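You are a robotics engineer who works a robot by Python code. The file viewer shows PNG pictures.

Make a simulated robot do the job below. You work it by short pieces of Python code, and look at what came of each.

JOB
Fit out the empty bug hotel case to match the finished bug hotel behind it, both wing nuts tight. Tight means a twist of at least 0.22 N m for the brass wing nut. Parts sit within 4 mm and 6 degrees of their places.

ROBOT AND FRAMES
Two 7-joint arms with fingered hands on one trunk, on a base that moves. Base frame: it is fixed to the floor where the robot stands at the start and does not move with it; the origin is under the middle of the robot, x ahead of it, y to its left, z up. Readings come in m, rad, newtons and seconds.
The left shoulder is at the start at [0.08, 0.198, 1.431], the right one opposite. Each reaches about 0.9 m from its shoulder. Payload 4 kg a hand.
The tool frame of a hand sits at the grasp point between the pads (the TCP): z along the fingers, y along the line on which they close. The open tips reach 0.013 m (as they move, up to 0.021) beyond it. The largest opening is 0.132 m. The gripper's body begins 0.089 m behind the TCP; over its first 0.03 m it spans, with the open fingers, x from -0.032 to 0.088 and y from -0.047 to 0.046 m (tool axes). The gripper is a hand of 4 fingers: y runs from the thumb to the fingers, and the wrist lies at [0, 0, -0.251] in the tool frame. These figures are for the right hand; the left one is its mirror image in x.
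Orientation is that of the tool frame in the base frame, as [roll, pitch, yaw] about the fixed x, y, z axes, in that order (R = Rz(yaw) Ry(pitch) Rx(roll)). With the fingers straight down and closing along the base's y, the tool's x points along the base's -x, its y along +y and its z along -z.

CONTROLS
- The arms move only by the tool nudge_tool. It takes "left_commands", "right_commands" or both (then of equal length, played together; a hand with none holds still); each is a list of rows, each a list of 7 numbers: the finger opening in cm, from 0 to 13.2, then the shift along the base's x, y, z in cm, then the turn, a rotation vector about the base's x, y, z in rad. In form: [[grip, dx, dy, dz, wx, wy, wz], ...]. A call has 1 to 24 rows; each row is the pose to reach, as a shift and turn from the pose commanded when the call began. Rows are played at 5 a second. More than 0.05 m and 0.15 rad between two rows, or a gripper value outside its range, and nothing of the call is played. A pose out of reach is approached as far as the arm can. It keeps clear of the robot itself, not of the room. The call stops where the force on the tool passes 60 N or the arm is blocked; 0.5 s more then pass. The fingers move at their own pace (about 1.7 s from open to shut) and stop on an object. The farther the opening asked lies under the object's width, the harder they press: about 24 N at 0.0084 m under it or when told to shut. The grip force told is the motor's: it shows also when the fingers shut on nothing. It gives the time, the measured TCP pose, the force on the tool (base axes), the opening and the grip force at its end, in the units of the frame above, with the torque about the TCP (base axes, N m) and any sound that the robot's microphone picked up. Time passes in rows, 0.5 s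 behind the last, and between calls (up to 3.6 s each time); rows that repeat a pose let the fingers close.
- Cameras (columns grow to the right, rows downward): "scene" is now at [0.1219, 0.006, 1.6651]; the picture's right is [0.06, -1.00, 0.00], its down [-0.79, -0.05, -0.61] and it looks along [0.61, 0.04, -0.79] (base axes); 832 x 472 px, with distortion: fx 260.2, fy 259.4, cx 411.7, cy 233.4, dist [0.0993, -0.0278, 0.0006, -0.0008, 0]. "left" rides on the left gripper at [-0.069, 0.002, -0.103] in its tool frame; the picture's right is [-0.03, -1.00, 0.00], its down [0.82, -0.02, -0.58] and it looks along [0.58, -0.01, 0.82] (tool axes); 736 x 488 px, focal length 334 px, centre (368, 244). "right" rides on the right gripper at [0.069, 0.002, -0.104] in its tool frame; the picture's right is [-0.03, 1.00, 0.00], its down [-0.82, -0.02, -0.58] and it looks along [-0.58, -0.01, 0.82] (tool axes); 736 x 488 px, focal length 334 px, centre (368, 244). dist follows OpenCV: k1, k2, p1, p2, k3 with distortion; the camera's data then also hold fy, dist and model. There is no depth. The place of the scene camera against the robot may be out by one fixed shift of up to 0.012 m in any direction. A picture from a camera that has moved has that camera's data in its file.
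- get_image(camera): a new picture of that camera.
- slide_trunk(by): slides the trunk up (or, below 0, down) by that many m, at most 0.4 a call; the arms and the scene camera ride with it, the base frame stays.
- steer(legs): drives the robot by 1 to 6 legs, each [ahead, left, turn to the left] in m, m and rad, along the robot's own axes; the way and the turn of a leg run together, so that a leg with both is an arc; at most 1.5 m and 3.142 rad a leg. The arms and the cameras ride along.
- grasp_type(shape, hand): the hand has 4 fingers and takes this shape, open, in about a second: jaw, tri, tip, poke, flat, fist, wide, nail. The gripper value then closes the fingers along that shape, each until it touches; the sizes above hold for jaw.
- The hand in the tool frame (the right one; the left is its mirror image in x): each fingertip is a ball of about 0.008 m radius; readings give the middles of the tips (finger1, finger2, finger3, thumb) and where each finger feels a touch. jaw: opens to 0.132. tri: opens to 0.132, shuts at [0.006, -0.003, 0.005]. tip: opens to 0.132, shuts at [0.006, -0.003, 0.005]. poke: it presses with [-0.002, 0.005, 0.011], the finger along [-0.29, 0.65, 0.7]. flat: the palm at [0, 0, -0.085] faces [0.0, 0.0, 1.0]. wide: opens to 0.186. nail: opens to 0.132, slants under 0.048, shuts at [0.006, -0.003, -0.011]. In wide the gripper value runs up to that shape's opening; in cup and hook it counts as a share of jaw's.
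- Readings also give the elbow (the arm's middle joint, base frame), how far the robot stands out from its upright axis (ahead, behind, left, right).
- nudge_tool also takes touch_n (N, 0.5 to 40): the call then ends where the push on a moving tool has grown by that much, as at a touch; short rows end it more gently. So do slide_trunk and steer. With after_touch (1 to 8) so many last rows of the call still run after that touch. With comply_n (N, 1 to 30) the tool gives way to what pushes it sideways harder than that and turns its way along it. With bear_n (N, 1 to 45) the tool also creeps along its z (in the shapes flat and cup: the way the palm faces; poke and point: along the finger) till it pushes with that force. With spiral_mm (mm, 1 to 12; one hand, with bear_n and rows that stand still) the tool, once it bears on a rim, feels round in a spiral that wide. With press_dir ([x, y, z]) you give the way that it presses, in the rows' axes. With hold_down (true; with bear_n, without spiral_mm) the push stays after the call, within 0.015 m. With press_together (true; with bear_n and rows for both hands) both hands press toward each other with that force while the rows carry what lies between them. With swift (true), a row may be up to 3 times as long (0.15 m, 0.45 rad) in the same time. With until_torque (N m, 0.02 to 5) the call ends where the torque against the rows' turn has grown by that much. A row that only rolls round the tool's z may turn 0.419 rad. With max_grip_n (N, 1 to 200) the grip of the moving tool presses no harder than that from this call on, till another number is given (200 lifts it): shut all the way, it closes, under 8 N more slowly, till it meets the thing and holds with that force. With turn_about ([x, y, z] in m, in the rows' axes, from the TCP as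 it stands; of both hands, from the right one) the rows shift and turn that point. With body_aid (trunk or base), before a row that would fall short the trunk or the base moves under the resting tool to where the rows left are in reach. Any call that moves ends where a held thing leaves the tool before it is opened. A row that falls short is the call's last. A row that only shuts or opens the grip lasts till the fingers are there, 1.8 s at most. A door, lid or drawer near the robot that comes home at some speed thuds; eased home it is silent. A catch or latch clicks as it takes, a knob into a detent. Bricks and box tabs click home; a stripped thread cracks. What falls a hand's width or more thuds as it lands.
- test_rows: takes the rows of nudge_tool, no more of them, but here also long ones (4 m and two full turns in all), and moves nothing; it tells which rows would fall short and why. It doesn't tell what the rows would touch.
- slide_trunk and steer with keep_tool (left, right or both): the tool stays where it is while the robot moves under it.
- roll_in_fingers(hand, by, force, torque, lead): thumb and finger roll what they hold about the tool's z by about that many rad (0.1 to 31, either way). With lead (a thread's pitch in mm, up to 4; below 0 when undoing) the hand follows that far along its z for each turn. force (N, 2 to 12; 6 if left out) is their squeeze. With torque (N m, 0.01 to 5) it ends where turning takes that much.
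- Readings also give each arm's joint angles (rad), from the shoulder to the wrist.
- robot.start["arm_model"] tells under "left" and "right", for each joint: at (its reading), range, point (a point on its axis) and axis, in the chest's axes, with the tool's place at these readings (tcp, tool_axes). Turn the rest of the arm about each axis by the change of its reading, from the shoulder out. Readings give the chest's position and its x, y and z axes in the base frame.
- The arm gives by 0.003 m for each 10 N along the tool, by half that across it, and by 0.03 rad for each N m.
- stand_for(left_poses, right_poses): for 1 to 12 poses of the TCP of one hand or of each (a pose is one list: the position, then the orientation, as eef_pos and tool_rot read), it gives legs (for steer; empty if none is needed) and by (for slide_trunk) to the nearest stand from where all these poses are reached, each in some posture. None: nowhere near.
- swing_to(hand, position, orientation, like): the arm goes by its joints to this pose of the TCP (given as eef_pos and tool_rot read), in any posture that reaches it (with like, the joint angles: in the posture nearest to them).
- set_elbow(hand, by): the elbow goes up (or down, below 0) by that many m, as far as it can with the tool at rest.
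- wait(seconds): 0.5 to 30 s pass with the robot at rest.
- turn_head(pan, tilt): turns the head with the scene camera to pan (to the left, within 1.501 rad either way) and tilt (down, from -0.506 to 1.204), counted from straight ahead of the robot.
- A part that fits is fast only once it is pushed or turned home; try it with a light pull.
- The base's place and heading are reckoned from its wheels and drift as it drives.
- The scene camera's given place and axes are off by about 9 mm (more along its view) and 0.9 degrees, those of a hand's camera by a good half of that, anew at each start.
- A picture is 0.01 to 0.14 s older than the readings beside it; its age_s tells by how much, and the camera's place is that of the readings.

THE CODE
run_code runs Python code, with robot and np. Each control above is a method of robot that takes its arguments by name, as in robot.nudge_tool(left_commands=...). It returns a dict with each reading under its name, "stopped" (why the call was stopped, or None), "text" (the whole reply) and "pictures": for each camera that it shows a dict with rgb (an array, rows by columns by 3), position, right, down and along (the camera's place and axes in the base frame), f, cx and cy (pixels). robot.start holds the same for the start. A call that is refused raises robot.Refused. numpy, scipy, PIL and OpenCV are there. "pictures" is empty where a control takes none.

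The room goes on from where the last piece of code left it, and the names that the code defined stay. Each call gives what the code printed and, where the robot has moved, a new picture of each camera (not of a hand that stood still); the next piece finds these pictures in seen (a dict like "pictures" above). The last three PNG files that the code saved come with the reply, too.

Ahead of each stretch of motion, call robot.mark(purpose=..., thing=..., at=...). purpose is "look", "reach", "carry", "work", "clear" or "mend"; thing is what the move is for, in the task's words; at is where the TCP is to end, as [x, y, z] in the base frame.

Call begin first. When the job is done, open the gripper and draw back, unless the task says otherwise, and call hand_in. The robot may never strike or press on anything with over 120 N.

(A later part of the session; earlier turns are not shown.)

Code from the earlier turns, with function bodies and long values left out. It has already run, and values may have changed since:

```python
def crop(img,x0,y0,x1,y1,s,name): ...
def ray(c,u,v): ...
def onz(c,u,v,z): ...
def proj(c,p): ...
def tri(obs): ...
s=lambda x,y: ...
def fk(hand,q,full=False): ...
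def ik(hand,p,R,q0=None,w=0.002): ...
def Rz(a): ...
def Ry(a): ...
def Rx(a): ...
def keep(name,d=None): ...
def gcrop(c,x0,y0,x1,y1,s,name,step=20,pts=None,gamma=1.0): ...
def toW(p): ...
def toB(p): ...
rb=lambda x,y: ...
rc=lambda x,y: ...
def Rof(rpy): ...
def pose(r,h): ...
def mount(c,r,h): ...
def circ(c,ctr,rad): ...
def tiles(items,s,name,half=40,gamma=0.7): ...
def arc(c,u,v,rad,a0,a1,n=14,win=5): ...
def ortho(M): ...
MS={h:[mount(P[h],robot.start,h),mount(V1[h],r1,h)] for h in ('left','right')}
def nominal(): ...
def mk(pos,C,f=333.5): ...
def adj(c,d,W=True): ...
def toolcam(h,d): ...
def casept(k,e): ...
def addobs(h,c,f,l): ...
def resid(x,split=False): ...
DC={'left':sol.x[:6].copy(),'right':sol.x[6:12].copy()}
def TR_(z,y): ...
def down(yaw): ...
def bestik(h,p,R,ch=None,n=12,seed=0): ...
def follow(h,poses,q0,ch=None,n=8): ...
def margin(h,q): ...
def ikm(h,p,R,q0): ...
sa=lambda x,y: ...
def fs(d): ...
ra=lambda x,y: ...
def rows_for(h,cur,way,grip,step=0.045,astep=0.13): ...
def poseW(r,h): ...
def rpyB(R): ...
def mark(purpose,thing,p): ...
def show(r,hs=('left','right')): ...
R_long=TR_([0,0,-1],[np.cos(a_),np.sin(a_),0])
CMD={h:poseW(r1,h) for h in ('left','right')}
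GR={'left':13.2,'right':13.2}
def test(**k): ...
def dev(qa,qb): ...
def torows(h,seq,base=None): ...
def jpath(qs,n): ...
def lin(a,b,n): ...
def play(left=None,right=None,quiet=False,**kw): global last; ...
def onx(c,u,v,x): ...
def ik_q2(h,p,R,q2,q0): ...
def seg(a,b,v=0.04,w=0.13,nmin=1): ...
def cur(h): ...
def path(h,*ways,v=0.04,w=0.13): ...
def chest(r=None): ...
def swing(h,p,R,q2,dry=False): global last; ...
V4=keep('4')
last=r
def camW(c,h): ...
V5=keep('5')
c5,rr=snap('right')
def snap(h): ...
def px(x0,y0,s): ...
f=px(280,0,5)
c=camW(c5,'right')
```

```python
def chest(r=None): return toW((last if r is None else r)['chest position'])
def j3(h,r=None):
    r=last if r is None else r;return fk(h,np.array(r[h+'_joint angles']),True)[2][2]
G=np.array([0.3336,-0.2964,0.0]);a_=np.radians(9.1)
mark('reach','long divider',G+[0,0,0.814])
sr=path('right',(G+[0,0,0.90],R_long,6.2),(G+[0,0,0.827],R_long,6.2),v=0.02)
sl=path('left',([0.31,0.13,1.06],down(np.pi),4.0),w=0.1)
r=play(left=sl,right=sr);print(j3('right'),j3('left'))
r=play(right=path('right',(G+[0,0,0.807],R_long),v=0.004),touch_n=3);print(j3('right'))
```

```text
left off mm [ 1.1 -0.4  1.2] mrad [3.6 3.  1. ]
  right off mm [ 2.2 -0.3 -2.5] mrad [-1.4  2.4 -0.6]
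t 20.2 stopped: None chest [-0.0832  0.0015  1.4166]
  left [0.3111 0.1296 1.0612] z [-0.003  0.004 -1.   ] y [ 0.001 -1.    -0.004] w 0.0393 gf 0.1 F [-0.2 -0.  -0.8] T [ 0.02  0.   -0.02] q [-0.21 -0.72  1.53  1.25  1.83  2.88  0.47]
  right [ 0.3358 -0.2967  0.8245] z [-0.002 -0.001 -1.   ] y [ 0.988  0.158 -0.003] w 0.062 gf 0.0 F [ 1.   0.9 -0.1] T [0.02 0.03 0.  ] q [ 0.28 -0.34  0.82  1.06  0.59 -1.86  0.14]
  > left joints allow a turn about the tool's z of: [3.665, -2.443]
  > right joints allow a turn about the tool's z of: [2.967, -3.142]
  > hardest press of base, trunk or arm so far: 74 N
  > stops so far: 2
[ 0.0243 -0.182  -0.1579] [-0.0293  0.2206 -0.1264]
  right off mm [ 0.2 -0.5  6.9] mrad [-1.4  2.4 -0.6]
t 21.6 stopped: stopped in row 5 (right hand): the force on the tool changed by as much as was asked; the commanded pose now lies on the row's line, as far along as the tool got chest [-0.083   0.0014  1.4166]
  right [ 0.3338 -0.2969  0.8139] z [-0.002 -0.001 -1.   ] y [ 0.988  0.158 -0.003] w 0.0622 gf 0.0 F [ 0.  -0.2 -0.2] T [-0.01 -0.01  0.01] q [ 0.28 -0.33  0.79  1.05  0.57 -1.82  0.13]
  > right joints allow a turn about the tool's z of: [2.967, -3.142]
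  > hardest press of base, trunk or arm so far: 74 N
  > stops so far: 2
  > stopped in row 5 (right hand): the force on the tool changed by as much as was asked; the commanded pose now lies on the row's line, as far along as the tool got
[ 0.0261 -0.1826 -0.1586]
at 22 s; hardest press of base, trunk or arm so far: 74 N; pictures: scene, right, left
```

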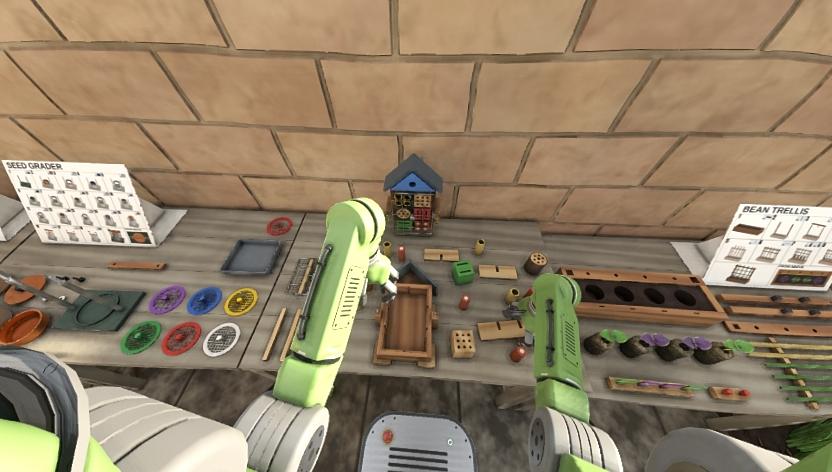

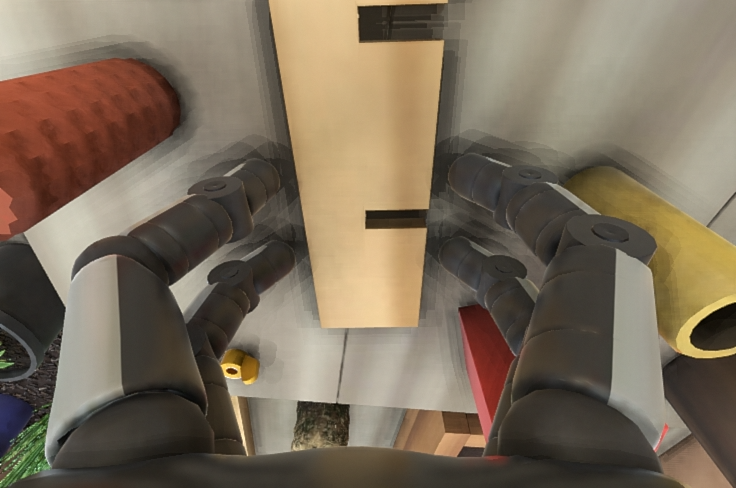

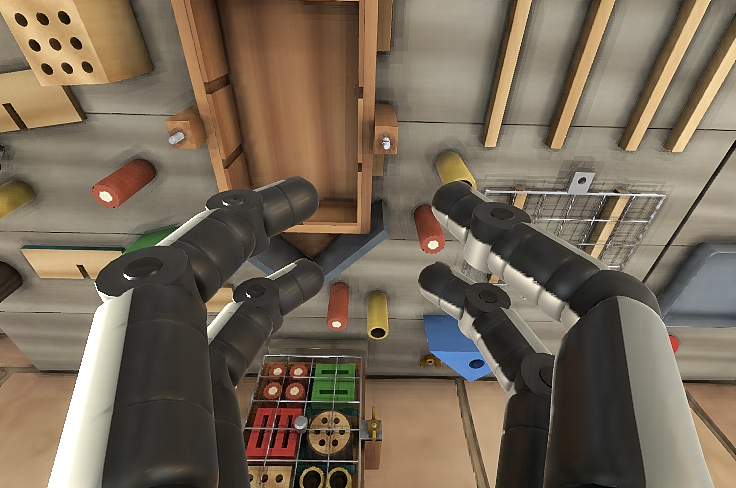

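```python
V6=keep('6');r6_=last;MS['left'].append(mount(V6['left'],last,'left'));MS['right'].append(mount(V6['right'],last,'right'))
CMD['right']=(CMD['right'][0],R_long)
def hold(h,g,n=1): return [(CMD[h][0],CMD[h][1],g)]*n
def tips(h):
    print(h,np.array(last[h+'_fingertips']).round(4).tolist(),[l for l in last['text'].split('\n') if 'touch' in l or 'feel' in l])
r=play(right=hold('right',6.2,2)+hold('right',0,3),bear_n=2,max_grip_n=7);tips('right')
```

```text
right off mm [0.6 0.4 4.8] mrad [-5.7 -2.5  0.4]
t 23.8 stopped: None chest [-0.0865  0.0017  1.4164]
  right [ 0.3345 -0.2965  0.8187] z [ 0.003 -0.006 -1.   ] y [0.987 0.159 0.002] w 0.0398 gf 4.4 F [-0.1 -0.9  8.8] T [-0.01  0.01  0.  ] q [ 0.28 -0.33  0.79  1.05  0.57 -1.82  0.13]
  > left_mean force: [0.11, -0.22, 0.06]
  > right_mean force: [-0.11, -0.09, 3.2]
  > right_touch: [[0.0185, 0.0237, 0.0103], [-0.0182, 0.0244, 0.0099], [-0.0178, -0.0234, 0.0097], [0.0185, -0.0224, 0.0097]]
  > right joints allow a turn about the tool's z of: [2.967, -3.142]
  > hardest press of base, trunk or arm so far: 74 N
  > stops so far: 2
right [[0.0181, 0.0264, 0.0036], [-0.0178, 0.0264, 0.0039], [-0.0181, -0.0257, 0.0038], [0.0182, -0.0269, 0.0049]] ['right_touch: [[0.0185, 0.0237, 0.0103], [-0.0182, 0.0244, 0.0099], [-0.0178, -0.0234, 0.0097], [0.0185, -0.0224, 0.0097]]']
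at 24 s; hardest press of base, trunk or arm so far: 74 N; pictures: scene, right
```

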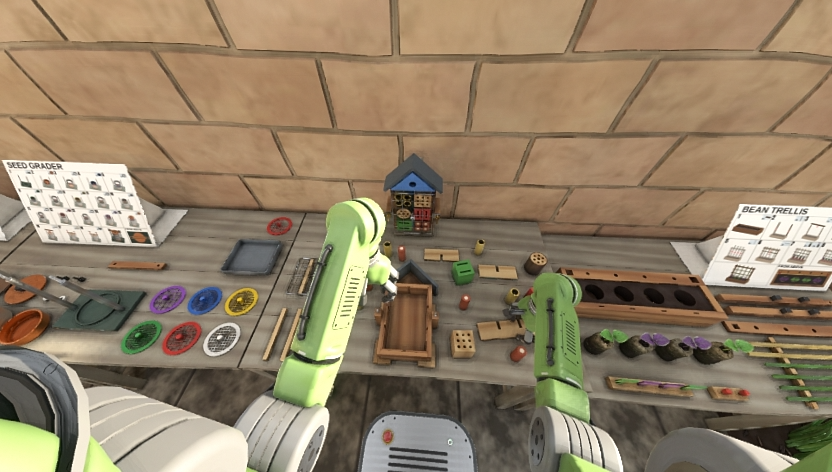

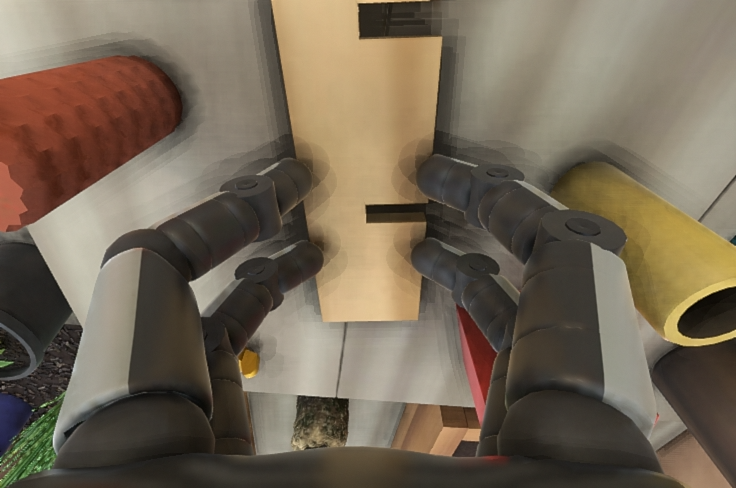

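```python
mark('mend','long divider',G+[0,0,0.8132])
G=np.array([0.3340,-0.2965,0.0]);z0=CMD['right'][0][2]
sq=[(G+[0,0,z0],R_long,5.8)]*2+[(G+[0,0,0.8155],R_long,5.8),(G+[0,0,0.8130],R_long,5.8),(G+[0,0,0.8130],R_long,5.8)]
r=play(right=sq);tips('right')
```

```text
right off mm [ 1.6 -1.   0.1] mrad [ 2.9 -5.2  0.4]
t 26.0 stopped: None chest [-0.0866  0.0018  1.4163]
  right [ 0.3356 -0.2975  0.8131] z [ 0.005  0.003 -1.   ] y [0.987 0.159 0.006] w 0.059 gf 0.1 F [-1.   0.1 13.5] T [-0.04 -0.05 -0.02] q [ 0.29 -0.32  0.78  1.04  0.57 -1.81  0.11]
  > right_touch: [[0.0183, 0.0373, 0.0141], [-0.0189, 0.0398, 0.0141], [-0.0197, -0.036, 0.0138], [0.0184, -0.0419, 0.0137]]
  > right joints allow a turn about the tool's z of: [2.967, -3.142]
  > hardest press of base, trunk or arm so far: 74 N
  > stops so far: 2
right [[0.0184, 0.0377, 0.0044], [-0.0183, 0.0378, 0.0054], [-0.0179, -0.0371, 0.0041], [0.0188, -0.0384, 0.0049]] ['right_touch: [[0.0183, 0.0373, 0.0141], [-0.0189, 0.0398, 0.0141], [-0.0197, -0.036, 0.0138], [0.0184, -0.0419, 0.0137]]']
at 26 s; hardest press of base, trunk or arm so far: 74 N; pictures: scene, right
```

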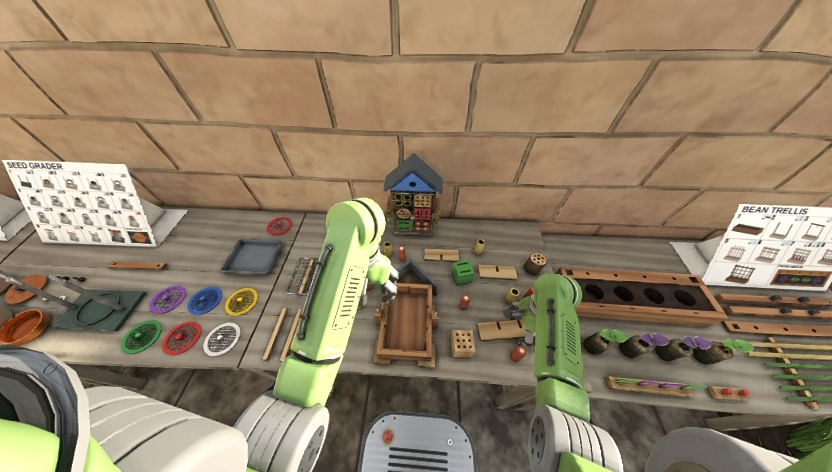

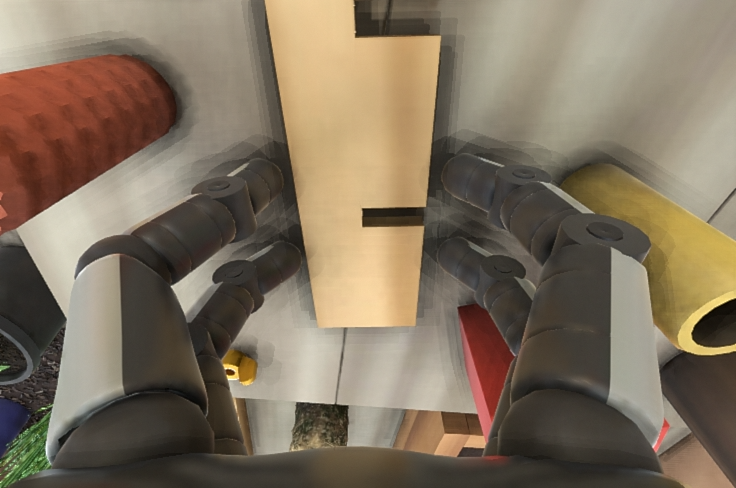

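```python
c7=seen['right'];gcrop(c7,350,195,440,240,12,'a.png',step=5,gamma=0.6)
c=camW(c7,'right');cp=camW(c5,'right');f=px(280,0,5)
for a,b in (((196,1070),(318.3,326.5)),((503,1064),(415.5,325.5)),((290,143),(356,37.3)),((320,634),(362,208))):
    print(tri([(cp,*f(*a)),(c,*b)]))
p=onz(c,390,225.5,0.807);print(p,[(t,proj(c,p-[0,0,t])[0]) for t in (.005,.006,.007,.008)])
print(np.linalg.norm(onz(c,318.3,326.5,0.807)-onz(c,415.5,325.5,0.807)))
```

```text
(array([ 0.3194, -0.3655,  0.8058]), [0.2, 0.2])
(array([ 0.3692, -0.3572,  0.8066]), [0.1, 0.1])
(array([ 0.3251, -0.2346,  0.8207]), [0.2, 0.2])
(array([ 0.3333, -0.2919,  0.8081]), [0.2, 0.2])
[ 0.3459 -0.299   0.807 ] [(0.005, array([389.3436, 219.2081])), (0.006, array([389.2169, 217.9935])), (0.007, array([389.0916, 216.7929])), (0.008, array([388.9678, 215.606 ]))]
0.04991162410728496
at 26 s; hardest press of base, trunk or arm so far: 74 N; pictures: a.png
```

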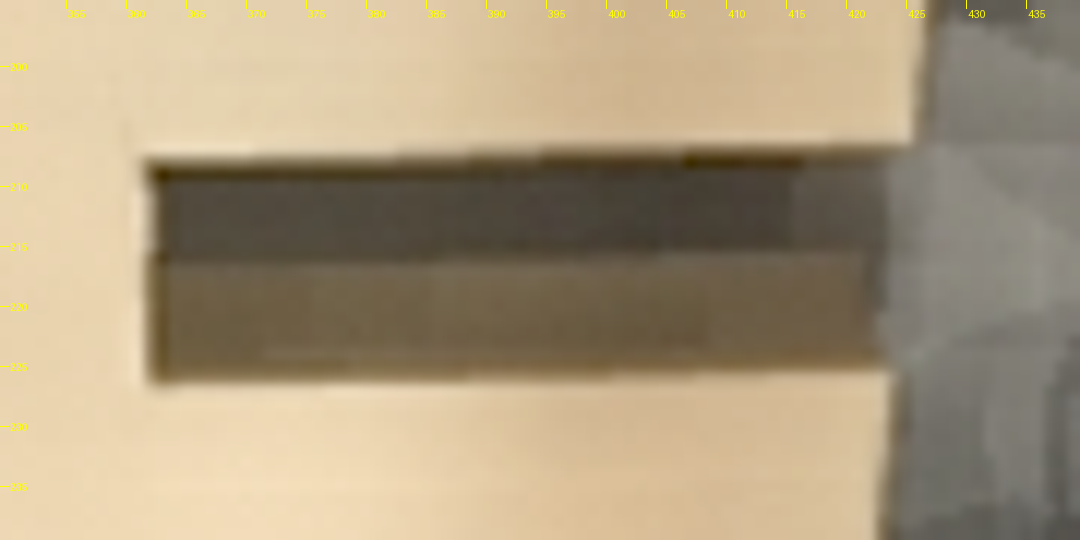

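```python
p=G+[-0.001,0.0005,0.8160]
r=play(right=[(p,R_long,5.8)]*2+[(p,R_long,0)]*2,max_grip_n=12);tips('right')
```

```text
right off mm [-0.8 -2.4 -1.2] mrad [ 1.9  0.9 -2.6]
t 27.8 stopped: None chest [-0.0854  0.001   1.4172]
  right [ 0.3322 -0.2984  0.8148] z [-0.001  0.002 -1.   ] y [ 0.988  0.156 -0.001] w 0.048 gf 0.0 F [-0.7 -1.2  8.8] T [-0.1   0.03 -0.05] q [ 0.29 -0.33  0.79  1.04  0.57 -1.82  0.12]
  > left_mean force: [0.0, -0.18, 0.03]
  > right_mean force: [0.35, -0.65, 7.56]
  > right_touch: [[0.0175, 0.0342, 0.0144], [-0.0187, 0.0348, 0.0149], [-0.0188, -0.0312, 0.0149], -]
  > right joints allow a turn about the tool's z of: [2.967, -3.142]
  > hardest press of base, trunk or arm so far: 74 N
  > stops so far: 2
right [[0.0181, 0.0347, 0.0052], [-0.018, 0.0342, 0.0048], [-0.0178, -0.0312, 0.0055], [0.0182, -0.0297, 0.0045]] ['right_touch: [[0.0175, 0.0342, 0.0144], [-0.0187, 0.0348, 0.0149], [-0.0188, -0.0312, 0.0149], -]']
at 28 s; hardest press of base, trunk or arm so far: 74 N; pictures: scene, right
```

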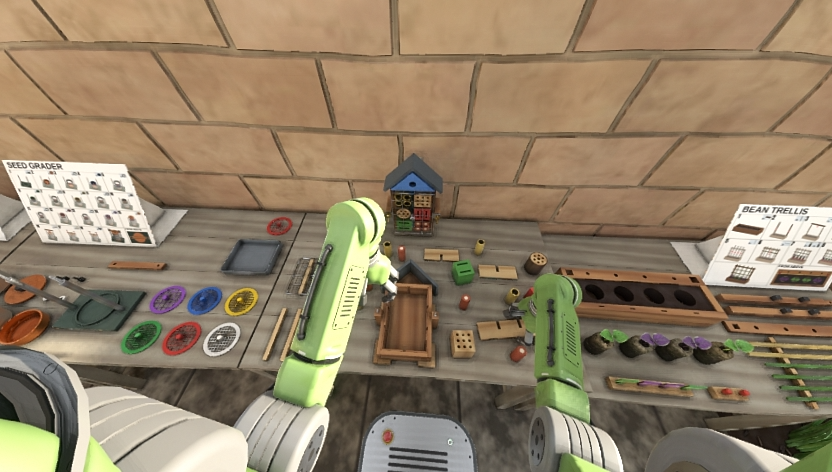

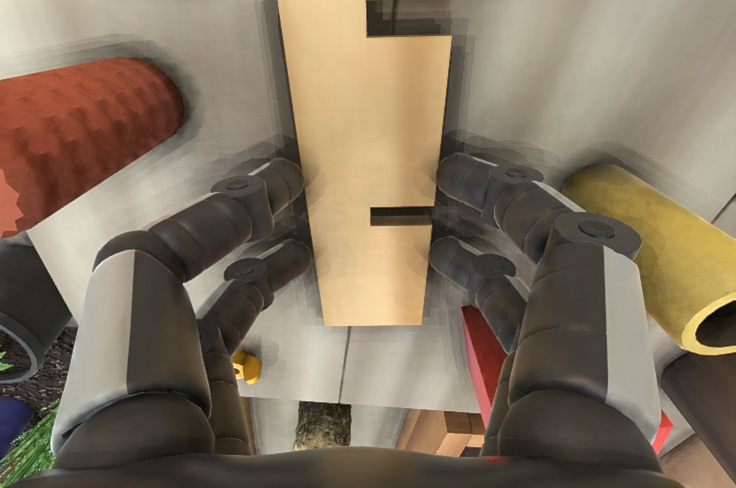

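```python
r=robot.wait(seconds=0.5);last=r;show(r,['right']);tips('right')
c8=snap('right');gcrop(c8,200,120,560,340,3,'a.png')
```

```text
t 28.3 stopped: None chest [-0.0857  0.0011  1.4172]
  right [ 0.3317 -0.2984  0.8149] z [-0.003  0.002 -1.   ] y [ 0.988  0.156 -0.003] w 0.0471 gf 4.8 F [-0.5 -0.6  9. ] T [-0.14  0.06 -0.05] q [ 0.29 -0.33  0.79  1.04  0.57 -1.82  0.12]
  > left_mean force: [-0.12, -0.32, 0.3]
  > right_mean force: [-0.56, -1.4, 8.45]
  > right_touch: [[0.0177, 0.0341, 0.0142], [-0.019, 0.0333, 0.014], [-0.019, -0.0291, 0.0142], -]
  > hardest press of base, trunk or arm so far: 74 N
  > stops so far: 2
right [[0.0181, 0.0347, 0.0052], [-0.018, 0.0342, 0.0048], [-0.0183, -0.029, 0.0059], [0.0182, -0.0297, 0.0045]] ['right_touch: [[0.0177, 0.0341, 0.0142], [-0.019, 0.0333, 0.014], [-0.019, -0.0291, 0.0142], -]']
at 28 s; hardest press of base, trunk or arm so far: 74 N; pictures: scene, a.png
```

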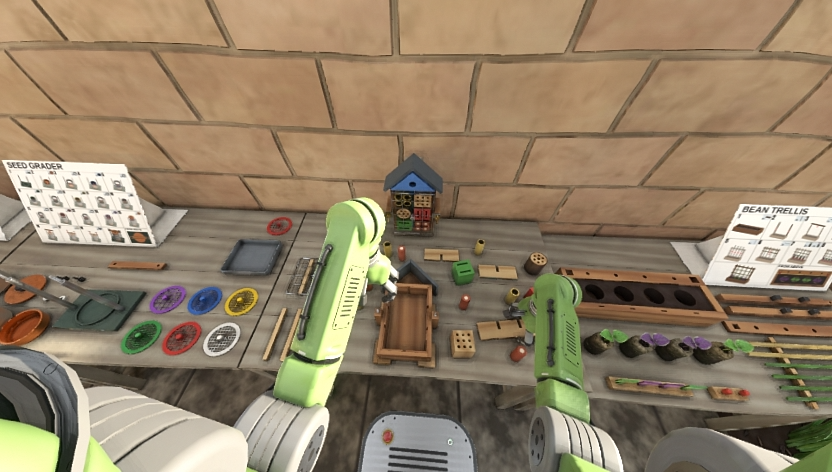

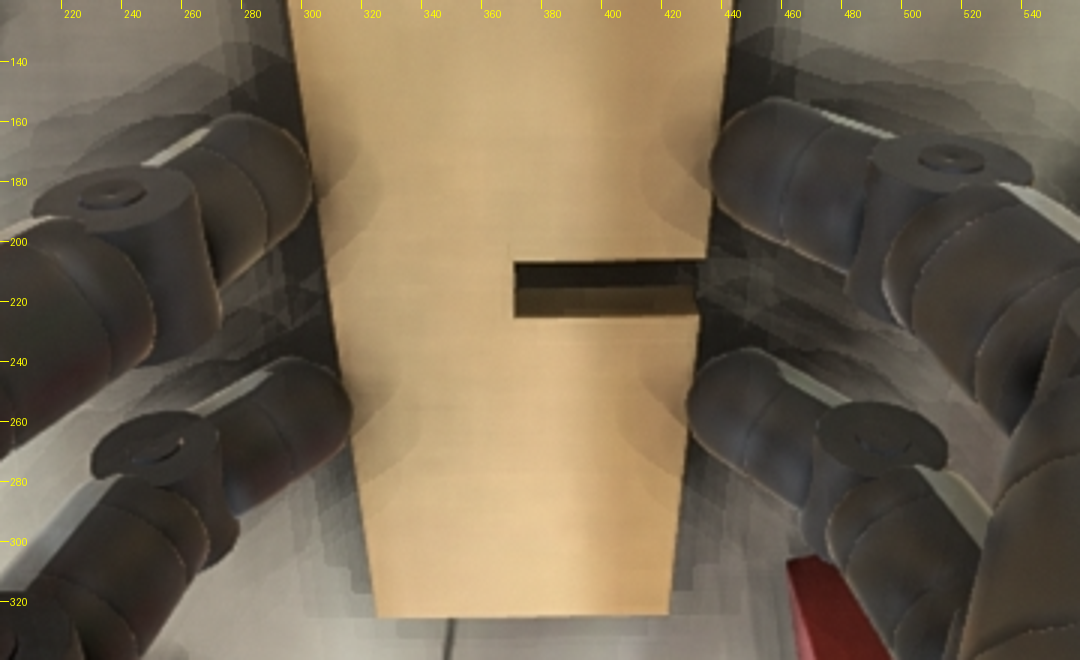

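```python
mark('carry','long divider',[0.403,0.035,0.975])
p=CMD['right'][0]
r=play(right=[(p+[0,0,z],R_long,0) for z in (0.001,0.003,0.007,0.013,0.02)]);tips('right')
```

```text
right off mm [  0.1  -1.6 -14.1] mrad [6.5 3.7 0.4]
t 30.0 stopped: stopped in row 5 (right hand): the held thing left the tool; the commanded pose is now the measured one chest [-0.0846  0.0012  1.4175]
  right [ 0.3331 -0.2976  0.8219] z [-0.004  0.007 -1.   ] y [ 0.987  0.159 -0.003] w 0.0328 gf 11.2 F [-0.2 -0.6  0.2] T [0.02 0.01 0.01] q [ 0.29 -0.34  0.81  1.05  0.59 -1.85  0.13]
  > right_touch: [-, [-0.0215, 0.0277, 0.0136], [-0.0174, -0.0225, 0.0136], -]
  > right joints allow a turn about the tool's z of: [2.967, -3.142]
  > hardest press of base, trunk or arm so far: 74 N
  > stops so far: 2
  > stopped in row 5 (right hand): the held thing left the tool; the commanded pose is now the measured one
right [[0.017, 0.017, 0.0017], [-0.0175, 0.0278, 0.0047], [-0.0184, -0.0233, 0.0049], [0.0181, -0.0176, 0.0026]] ['right_touch: [-, [-0.0215, 0.0277, 0.0136], [-0.0174, -0.0225, 0.0136], -]']
at 30 s; hardest press of base, trunk or arm so far: 74 N; pictures: scene, right
```

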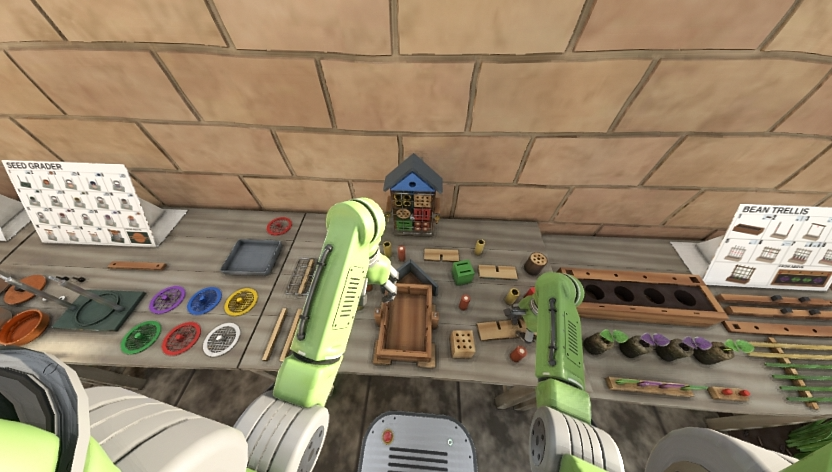

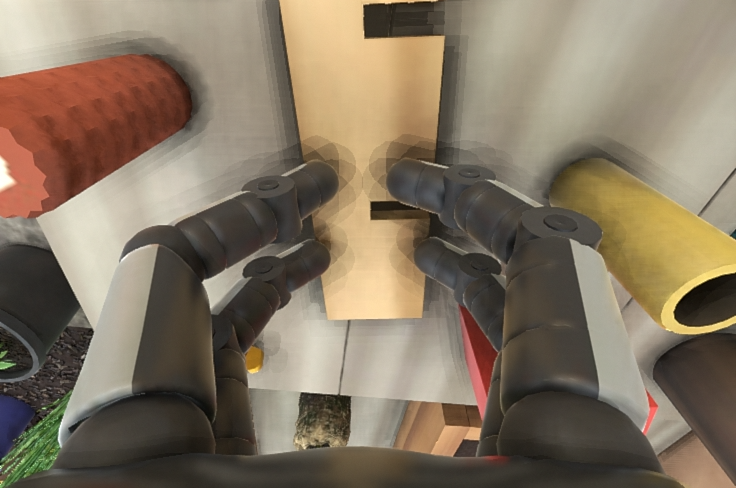

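```python
mark('mend','long divider',G+[0,0,0.814])
CMD['right']=(CMD['right'][0],R_long)
r=play(right=path('right',(G+[0,0,0.835],R_long,5.0),(G+[0,0,0.90],R_long,8.0),v=0.025),quiet=True)
r=robot.grasp_type(shape='nail',hand='right');last=r;show(r,['right']);tips('right');GR['right']=13.2
r=play(right=hold('right',5.6,2));tips('right')
```

```text
t 32.5 stopped: None chest [-0.0846  0.0012  1.4175]
  right [ 0.3327 -0.2944  0.8994] z [-0.005  0.007 -1.   ] y [ 0.988  0.158 -0.004] w 0.1269 gf 0.1 F [-0.2  0.3  0.4] T [ 0.04 -0.01 -0.03] q [ 0.29 -0.47  1.04  1.13  0.73 -2.12  0.28]
  > hardest press of base, trunk or arm so far: 74 N
  > stops so far: 2
right [[0.018, 0.0732, 0.005], [-0.0182, 0.0741, 0.0051], [-0.0177, -0.0735, 0.0049], [0.0185, -0.0732, 0.0049]] []
  right off mm [-1.3  2.1 -0.6] mrad [ 7.3  4.8 -0.6]
t 34.7 stopped: None chest [-0.0846  0.0012  1.4175]
  right [ 0.3327 -0.2944  0.8994] z [-0.005  0.007 -1.   ] y [ 0.988  0.158 -0.004] w 0.0559 gf 0.0 F [ 0.4 -0.7 -0.6] T [-0.03 -0.    0.  ] q [ 0.29 -0.47  1.04  1.13  0.73 -2.12  0.28]
  > left_mean force: [0.06, 0.01, -0.09]
  > right_mean force: [0.22, -0.03, -0.15]
  > right joints allow a turn about the tool's z of: [2.793, -3.491]
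  > hardest press of base, trunk or arm so far: 74 N
  > stops so far: 2
right [[0.018, 0.0355, -0.0054], [-0.0178, 0.0345, -0.0045], [-0.0172, -0.0346, -0.0049], [0.0185, -0.0362, -0.0051]] []
at 35 s; hardest press of base, trunk or arm so far: 74 N; pictures: scene, right
```

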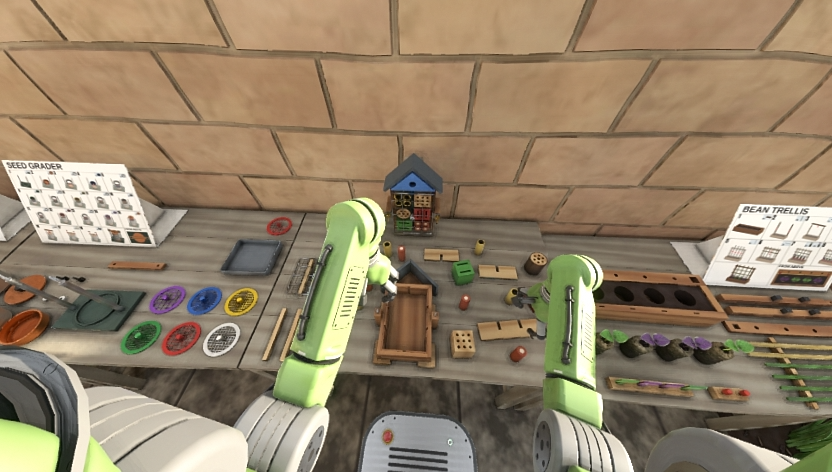

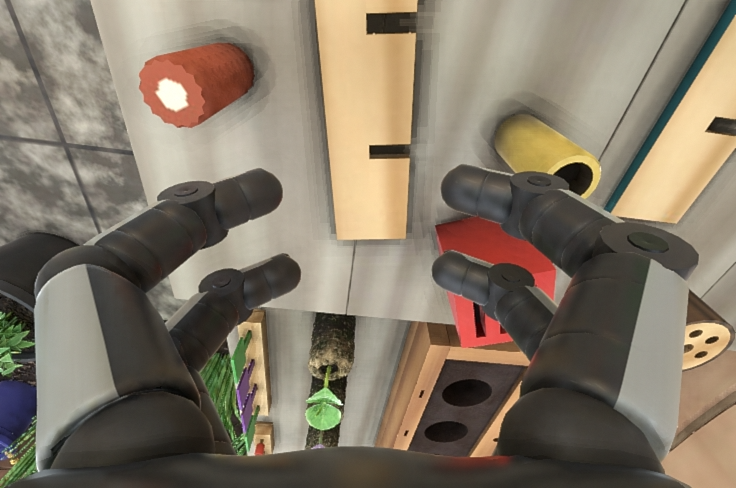

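```python
c=camW(seen['right'],'right');pts=np.array([onz(c,*p,0.8075) for p in [(314.5,0),(337,239.5),(406,238),(417,0),(369,145.5),(370,158.5)]]);print(pts)
endm=(pts[1]+pts[2])/2;Ld=(pts[0]+pts[3])/2-endm;Ld/=np.linalg.norm(Ld);Gm=endm+((pts[4:].mean(0)-endm)@Ld)*Ld;print(Gm,np.degrees(np.arctan2(-Ld[0],Ld[1])))
CMD['right']=poseW(last,'right')
G=Gm*[1,1,0]
r=play(right=path('right',(G+[0,0,0.84],R_long,6.0),(G+[0,0,0.820],R_long,6.0),v=0.02));tips('right')
r=play(right=path('right',(G+[0,0,0.798],R_long),v=0.004),touch_n=2.5);tips('right')
```

```text
[[ 0.2974 -0.2248  0.8075]
 [ 0.3196 -0.3646  0.8075]
 [ 0.3693 -0.3565  0.8075]
 [ 0.3472 -0.2182  0.8075]
 [ 0.3335 -0.2926  0.8075]
 [ 0.3352 -0.3007  0.8075]]
[ 0.3343 -0.2967  0.8075] 9.038537910903878
  right off mm [ 1.3 -0.8  1. ] mrad [-0.7 -1.7 -0.6]
t 36.3 stopped: None chest [-0.0845  0.0011  1.4175]
  right [ 0.3355 -0.2975  0.821 ] z [ 0.002 -0.001 -1.   ] y [0.988 0.158 0.002] w 0.0593 gf 0.0 F [ 0.4  0.3 -0.1] T [-0.03 -0.04  0.02] q [ 0.28 -0.34  0.82  1.03  0.57 -1.83  0.13]
  > right joints allow a turn about the tool's z of: [2.967, -3.142]
  > hardest press of base, trunk or arm so far: 74 N
  > stops so far: 2
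right [[0.018, 0.0387, -0.0035], [-0.0183, 0.0382, -0.0026], [-0.0177, -0.0381, -0.0039], [0.0189, -0.0375, -0.0028]] []
  right off mm [ 1.8 -0.5  8.2] mrad [ 1.2 -1.4 -0.6]
t 37.9 stopped: stopped in row 6 (right hand): the force on the tool changed by as much as was asked; the commanded pose now lies on the row's line, as far along as the tool got chest [-0.0841  0.0009  1.4175]
  right [ 0.336  -0.2972  0.8062] z [ 0.001  0.001 -1.   ] y [0.988 0.158 0.002] w 0.0593 gf 0.1 F [0.1 0.4 0. ] T [0.03 0.02 0.02] q [ 0.29 -0.32  0.78  1.01  0.55 -1.78  0.1 ]
  > right joints allow a turn about the tool's z of: [2.967, -3.142]
  > hardest press of base, trunk or arm so far: 74 N
  > stops so far: 2
  > stopped in row 6 (right hand): the force on the tool changed by as much as was asked; the commanded pose now lies on the row's line, as far along as the tool got
right [[0.018, 0.0387, -0.0035], [-0.0183, 0.0382, -0.0026], [-0.0177, -0.0381, -0.0039], [0.0189, -0.0375, -0.0028]] []
at 38 s; hardest press of base, trunk or arm so far: 74 N; pictures: scene, right
```

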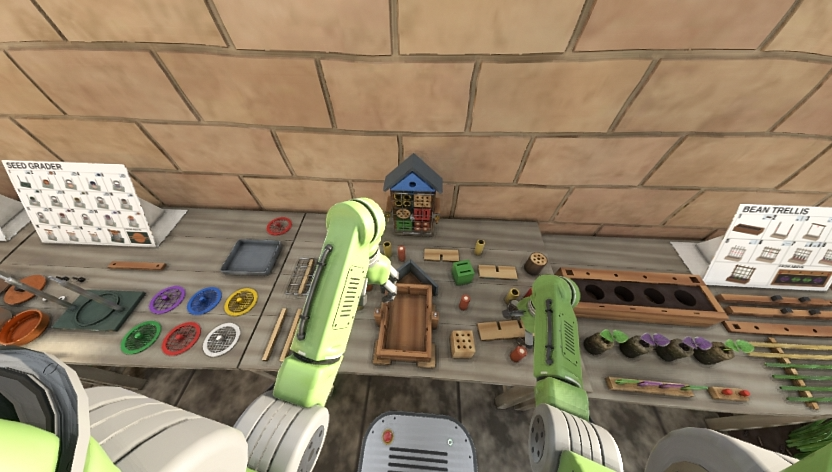

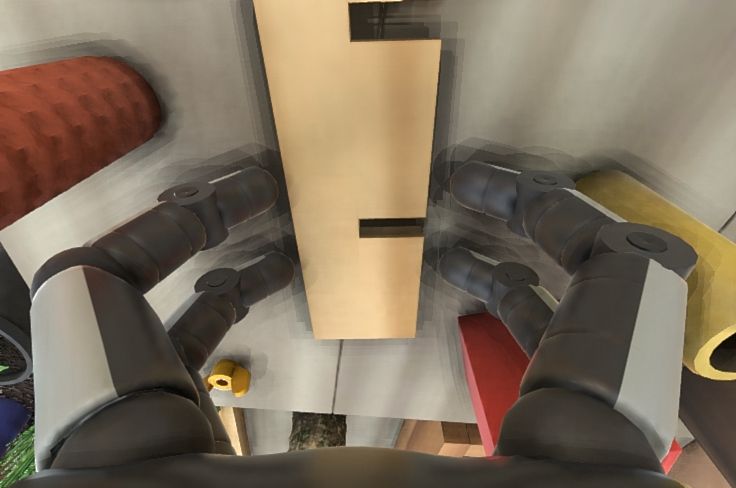

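```python
CMD['right']=(CMD['right'][0],R_long)
p=G+[0.0002,0,0]
sq=[(p+[0,0,z],R_long,g) for g,z in ((5.6,0.8032),(5.2,0.8010),(4.8,0.7992),(4.3,0.7988),(4.3,0.7988),(4.3,0.7988))]
r=play(right=sq,max_grip_n=10);tips('right')
```

```text
right off mm [ 1.2 -0.8  5.4] mrad [-1.6 -9.  -0.6]
t 39.5 stopped: None chest [-0.0847  0.001   1.4155]
  right [ 0.3356 -0.2975  0.8042] z [ 0.009 -0.002 -1.   ] y [0.987 0.158 0.009] w 0.0542 gf 10.5 F [ 0.1 -0.4  7.6] T [ 0.04 -0.11 -0.04] q [ 0.29 -0.32  0.78  1.01  0.54 -1.76  0.1 ]
  > left_mean force: [-0.81, -0.21, 0.01]
  > right_mean force: [-0.26, -1.1, 7.44]
  > right_touch: [[0.0194, 0.0252, -0.0002], [-0.0182, 0.0248, -0.0018], [-0.0174, -0.026, -0.0027], [0.018, -0.0259, -0.0038]]
  > right joints allow a turn about the tool's z of: [2.967, -3.142]
  > hardest press of base, trunk or arm so far: 74 N
  > stops so far: 2
right [[0.0176, 0.0297, -0.0048], [-0.0178, 0.0302, -0.0048], [-0.0176, -0.0317, -0.0053], [0.0183, -0.0311, -0.0063]] ['right_touch: [[0.0194, 0.0252, -0.0002], [-0.0182, 0.0248, -0.0018], [-0.0174, -0.026, -0.0027], [0.018, -0.0259, -0.0038]]']
at 40 s; hardest press of base, trunk or arm so far: 74 N; pictures: scene, right
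```

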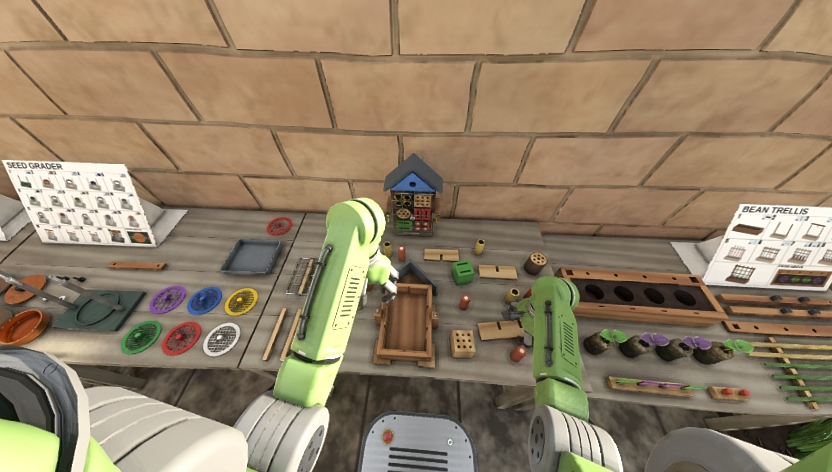

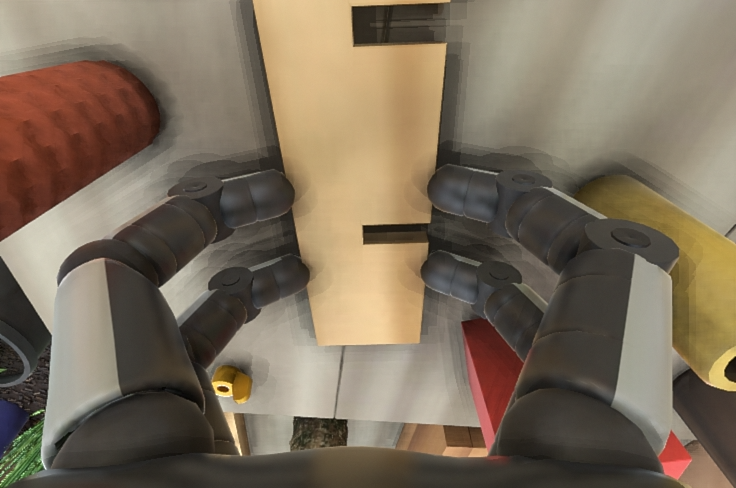

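```python
mark('carry','long divider',[0.403,0.035,0.975])
p=CMD['right'][0]
r=play(right=[(p+[0,0,z],R_long,4.3) for z in (0.006,0.014,0.022,0.03)]);tips('right')
```

```text
right off mm [-1.2 -2.4 -7.5] mrad [ 0.4 -2.6  0.4]
t 40.8 stopped: stopped in row 4 (right hand): the held thing left the tool; the commanded pose is now the measured one chest [-0.0849  0.0014  1.4162]
  right [ 0.3333 -0.2991  0.8213] z [ 0.003  0.    -1.   ] y [0.987 0.159 0.003] w 0.0315 gf 10.2 F [-0.  -0.1  0.5] T [ 0.01  0.02 -0.01] q [ 0.29 -0.35  0.83  1.04  0.58 -1.83  0.13]
  > right joints allow a turn about the tool's z of: [2.967, -3.142]
  > hardest press of base, trunk or arm so far: 74 N
  > stops so far: 2
  > stopped in row 4 (right hand): the held thing left the tool; the commanded pose is now the measured one
right [[0.0184, 0.0196, -0.0144], [-0.0185, 0.0199, -0.0135], [-0.018, -0.0194, -0.0142], [0.0181, -0.0219, -0.0134]] []
at 41 s; hardest press of base, trunk or arm so far: 74 N; pictures: scene, right
```

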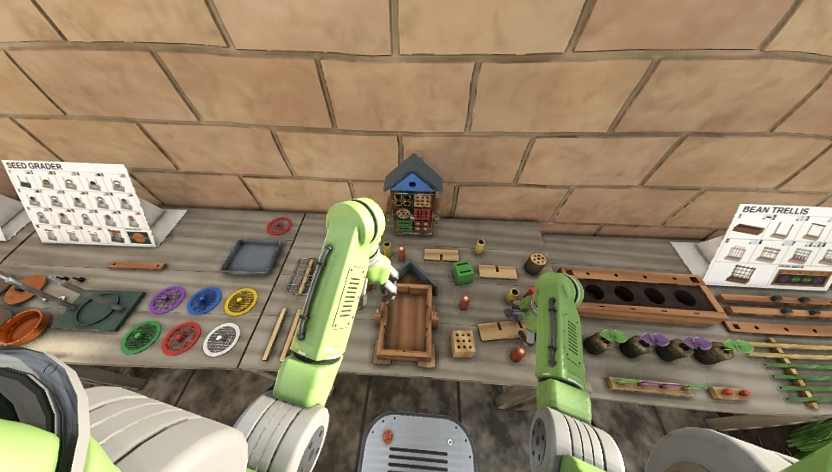

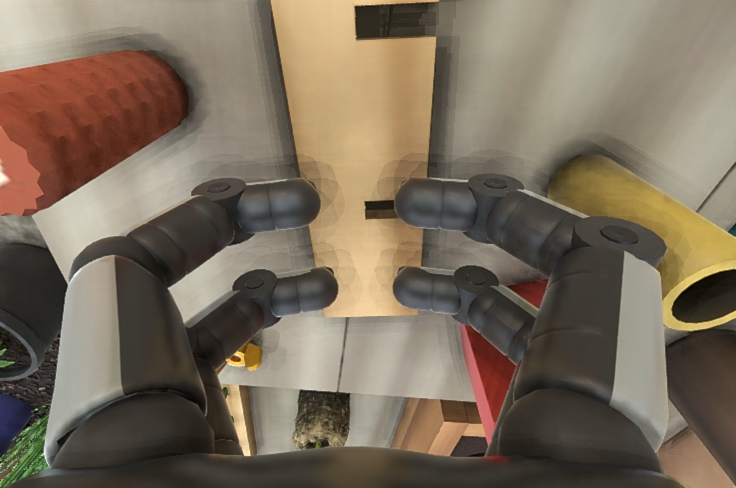

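```python
c9=seen['right'];gcrop(c9,270,160,450,320,7,'a.png',step=10,gamma=0.55)
tR=toolcam('right',DC['right'])
print('dip31',onx(tR,495,184,0.028),onx(tR,218,188,0.028),'dip54',onx(tR,523,180,0.028),onx(tR,195,187,0.028),'dip59',onx(tR,545,180,0.028),onx(tR,185,192,0.028))
```

```text
dip31 [ 0.028   0.038  -0.0229] [ 0.028  -0.0412 -0.0211] dip54 [ 0.028   0.0467 -0.0207] [ 0.028  -0.0485 -0.0201] dip59 [ 0.028   0.0527 -0.021 ] [ 0.028  -0.05   -0.0232]
at 41 s; hardest press of base, trunk or arm so far: 74 N; pictures: a.png
```

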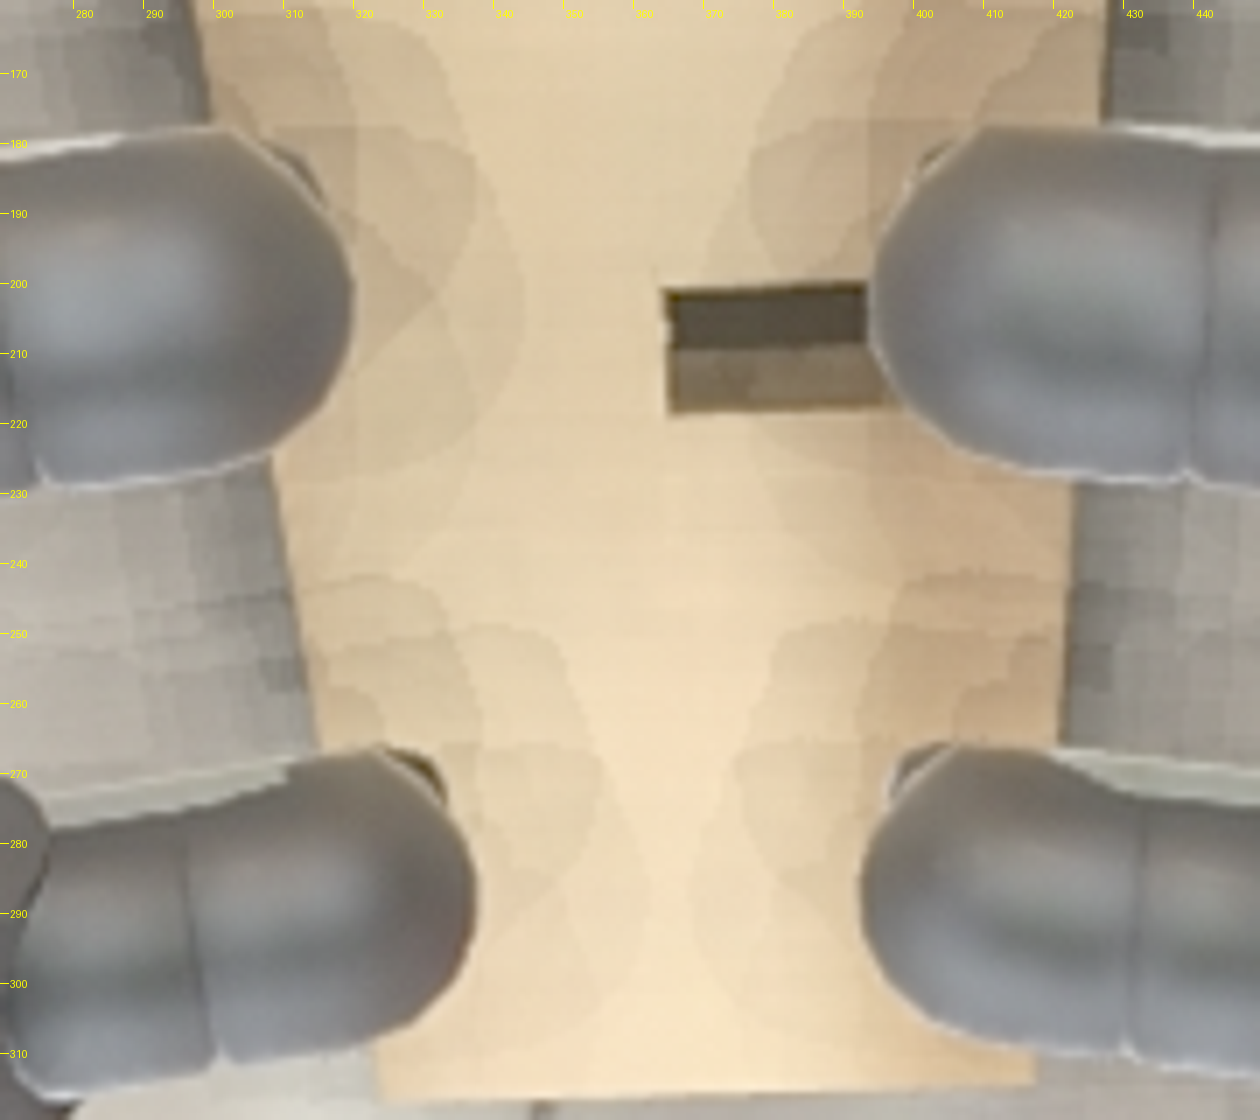

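```python
mark('mend','long divider',G+[0,0,0.798])
CMD['right']=(CMD['right'][0],R_long)
p=CMD['right'][0]
r=play(right=[(G+[0,0,0.818],R_long,4.95),(G+[0,0,0.812],R_long,4.95),(G+[0,0,0.810],R_long,4.95),(G+[0,0,0.810],R_long,4.95)]);tips('right')
gcrop(seen['right'],220,140,520,360,4,'a.png',step=10,gamma=0.7)
```

```text
right off mm [0.6 2.5 1.1] mrad [ 0.4 -2.6  0.4]
t 42.1 stopped: None chest [-0.085   0.0014  1.4162]
  right [ 0.3348 -0.2942  0.8111] z [ 0.003  0.    -1.   ] y [0.987 0.159 0.003] w 0.0494 gf 0.0 F [-0.7 -0.2  0.4] T [ 0.03 -0.01  0.02] q [ 0.28 -0.34  0.8   1.02  0.56 -1.79  0.12]
  > right joints allow a turn about the tool's z of: [2.967, -3.142]
  > hardest press of base, trunk or arm so far: 74 N
  > stops so far: 2
right [[0.0175, 0.0321, -0.0107], [-0.018, 0.0329, -0.0098], [-0.018, -0.033, -0.0108], [0.0178, -0.0329, -0.0098]] []
at 42 s; hardest press of base, trunk or arm so far: 74 N; pictures: scene, right, a.png
```

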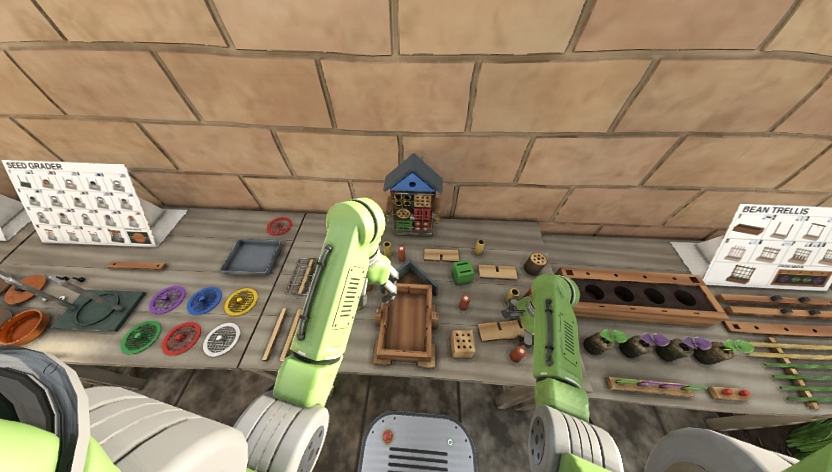

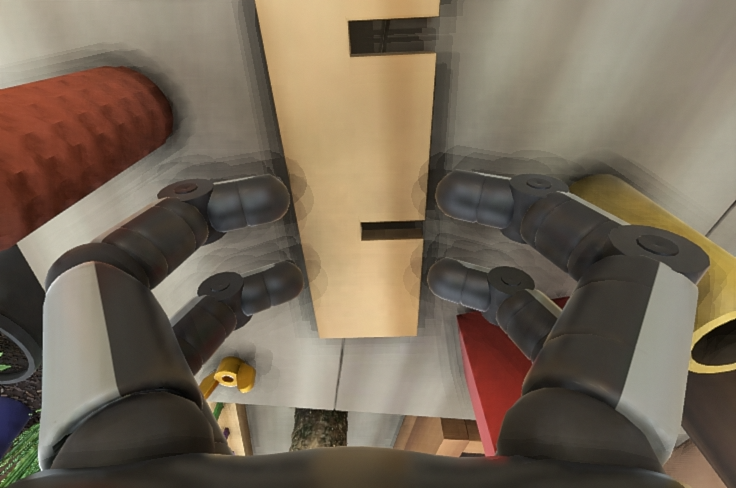

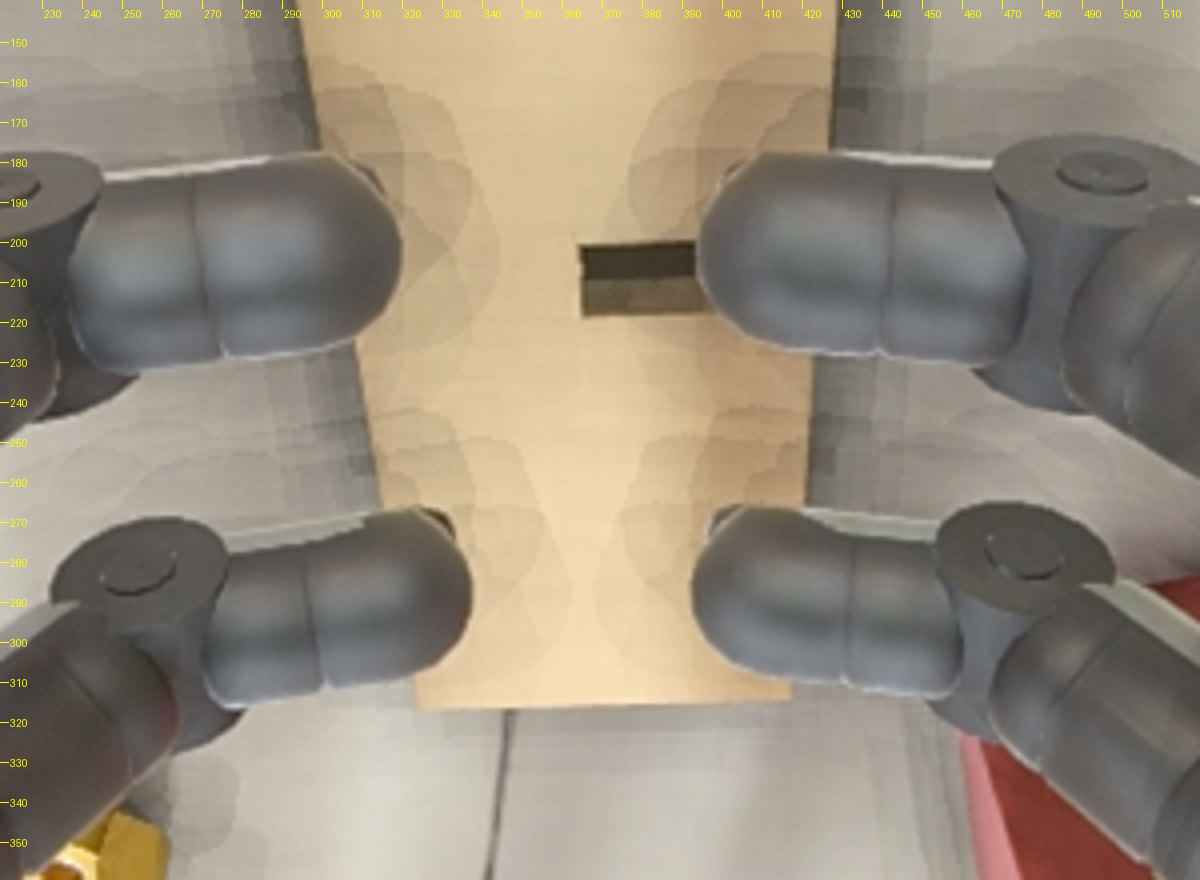

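```python
G2=G-0.0015*R_long[:,1]-0.002*R_long[:,0]
sq=[(G2+[0,0,z],R_long,4.95) for z in (0.807,0.803,0.800,0.797,0.7945,0.7945)]
r=play(right=sq);tips('right')
```

```text
right off mm [1.1 0.9 3.6] mrad [-3.5 -3.2  0.4]
t 43.8 stopped: None chest [-0.0854  0.0005  1.4161]
  right [ 0.3342 -0.298   0.7981] z [ 0.003 -0.004 -1.   ] y [0.987 0.159 0.003] w 0.0492 gf 0.0 F [-0.6 -1.2  7.7] T [-0.04  0.1  -0.01] q [ 0.29 -0.3   0.77  0.99  0.53 -1.74  0.09]
  > right_touch: [[0.0204, 0.0298, -0.0015], [-0.0167, 0.0279, -0.0023], [-0.0176, -0.0283, -0.0019], [0.0186, -0.028, -0.003]]
  > right joints allow a turn about the tool's z of: [2.967, -3.142]
  > hardest press of base, trunk or arm so far: 74 N
  > stops so far: 2
right [[0.0175, 0.0321, -0.0107], [-0.018, 0.0329, -0.0098], [-0.018, -0.033, -0.0108], [0.0181, -0.0327, -0.0095]] ['right_touch: [[0.0204, 0.0298, -0.0015], [-0.0167, 0.0279, -0.0023], [-0.0176, -0.0283, -0.0019], [0.0186, -0.028, -0.003]]']
at 44 s; hardest press of base, trunk or arm so far: 74 N; pictures: scene, right
```

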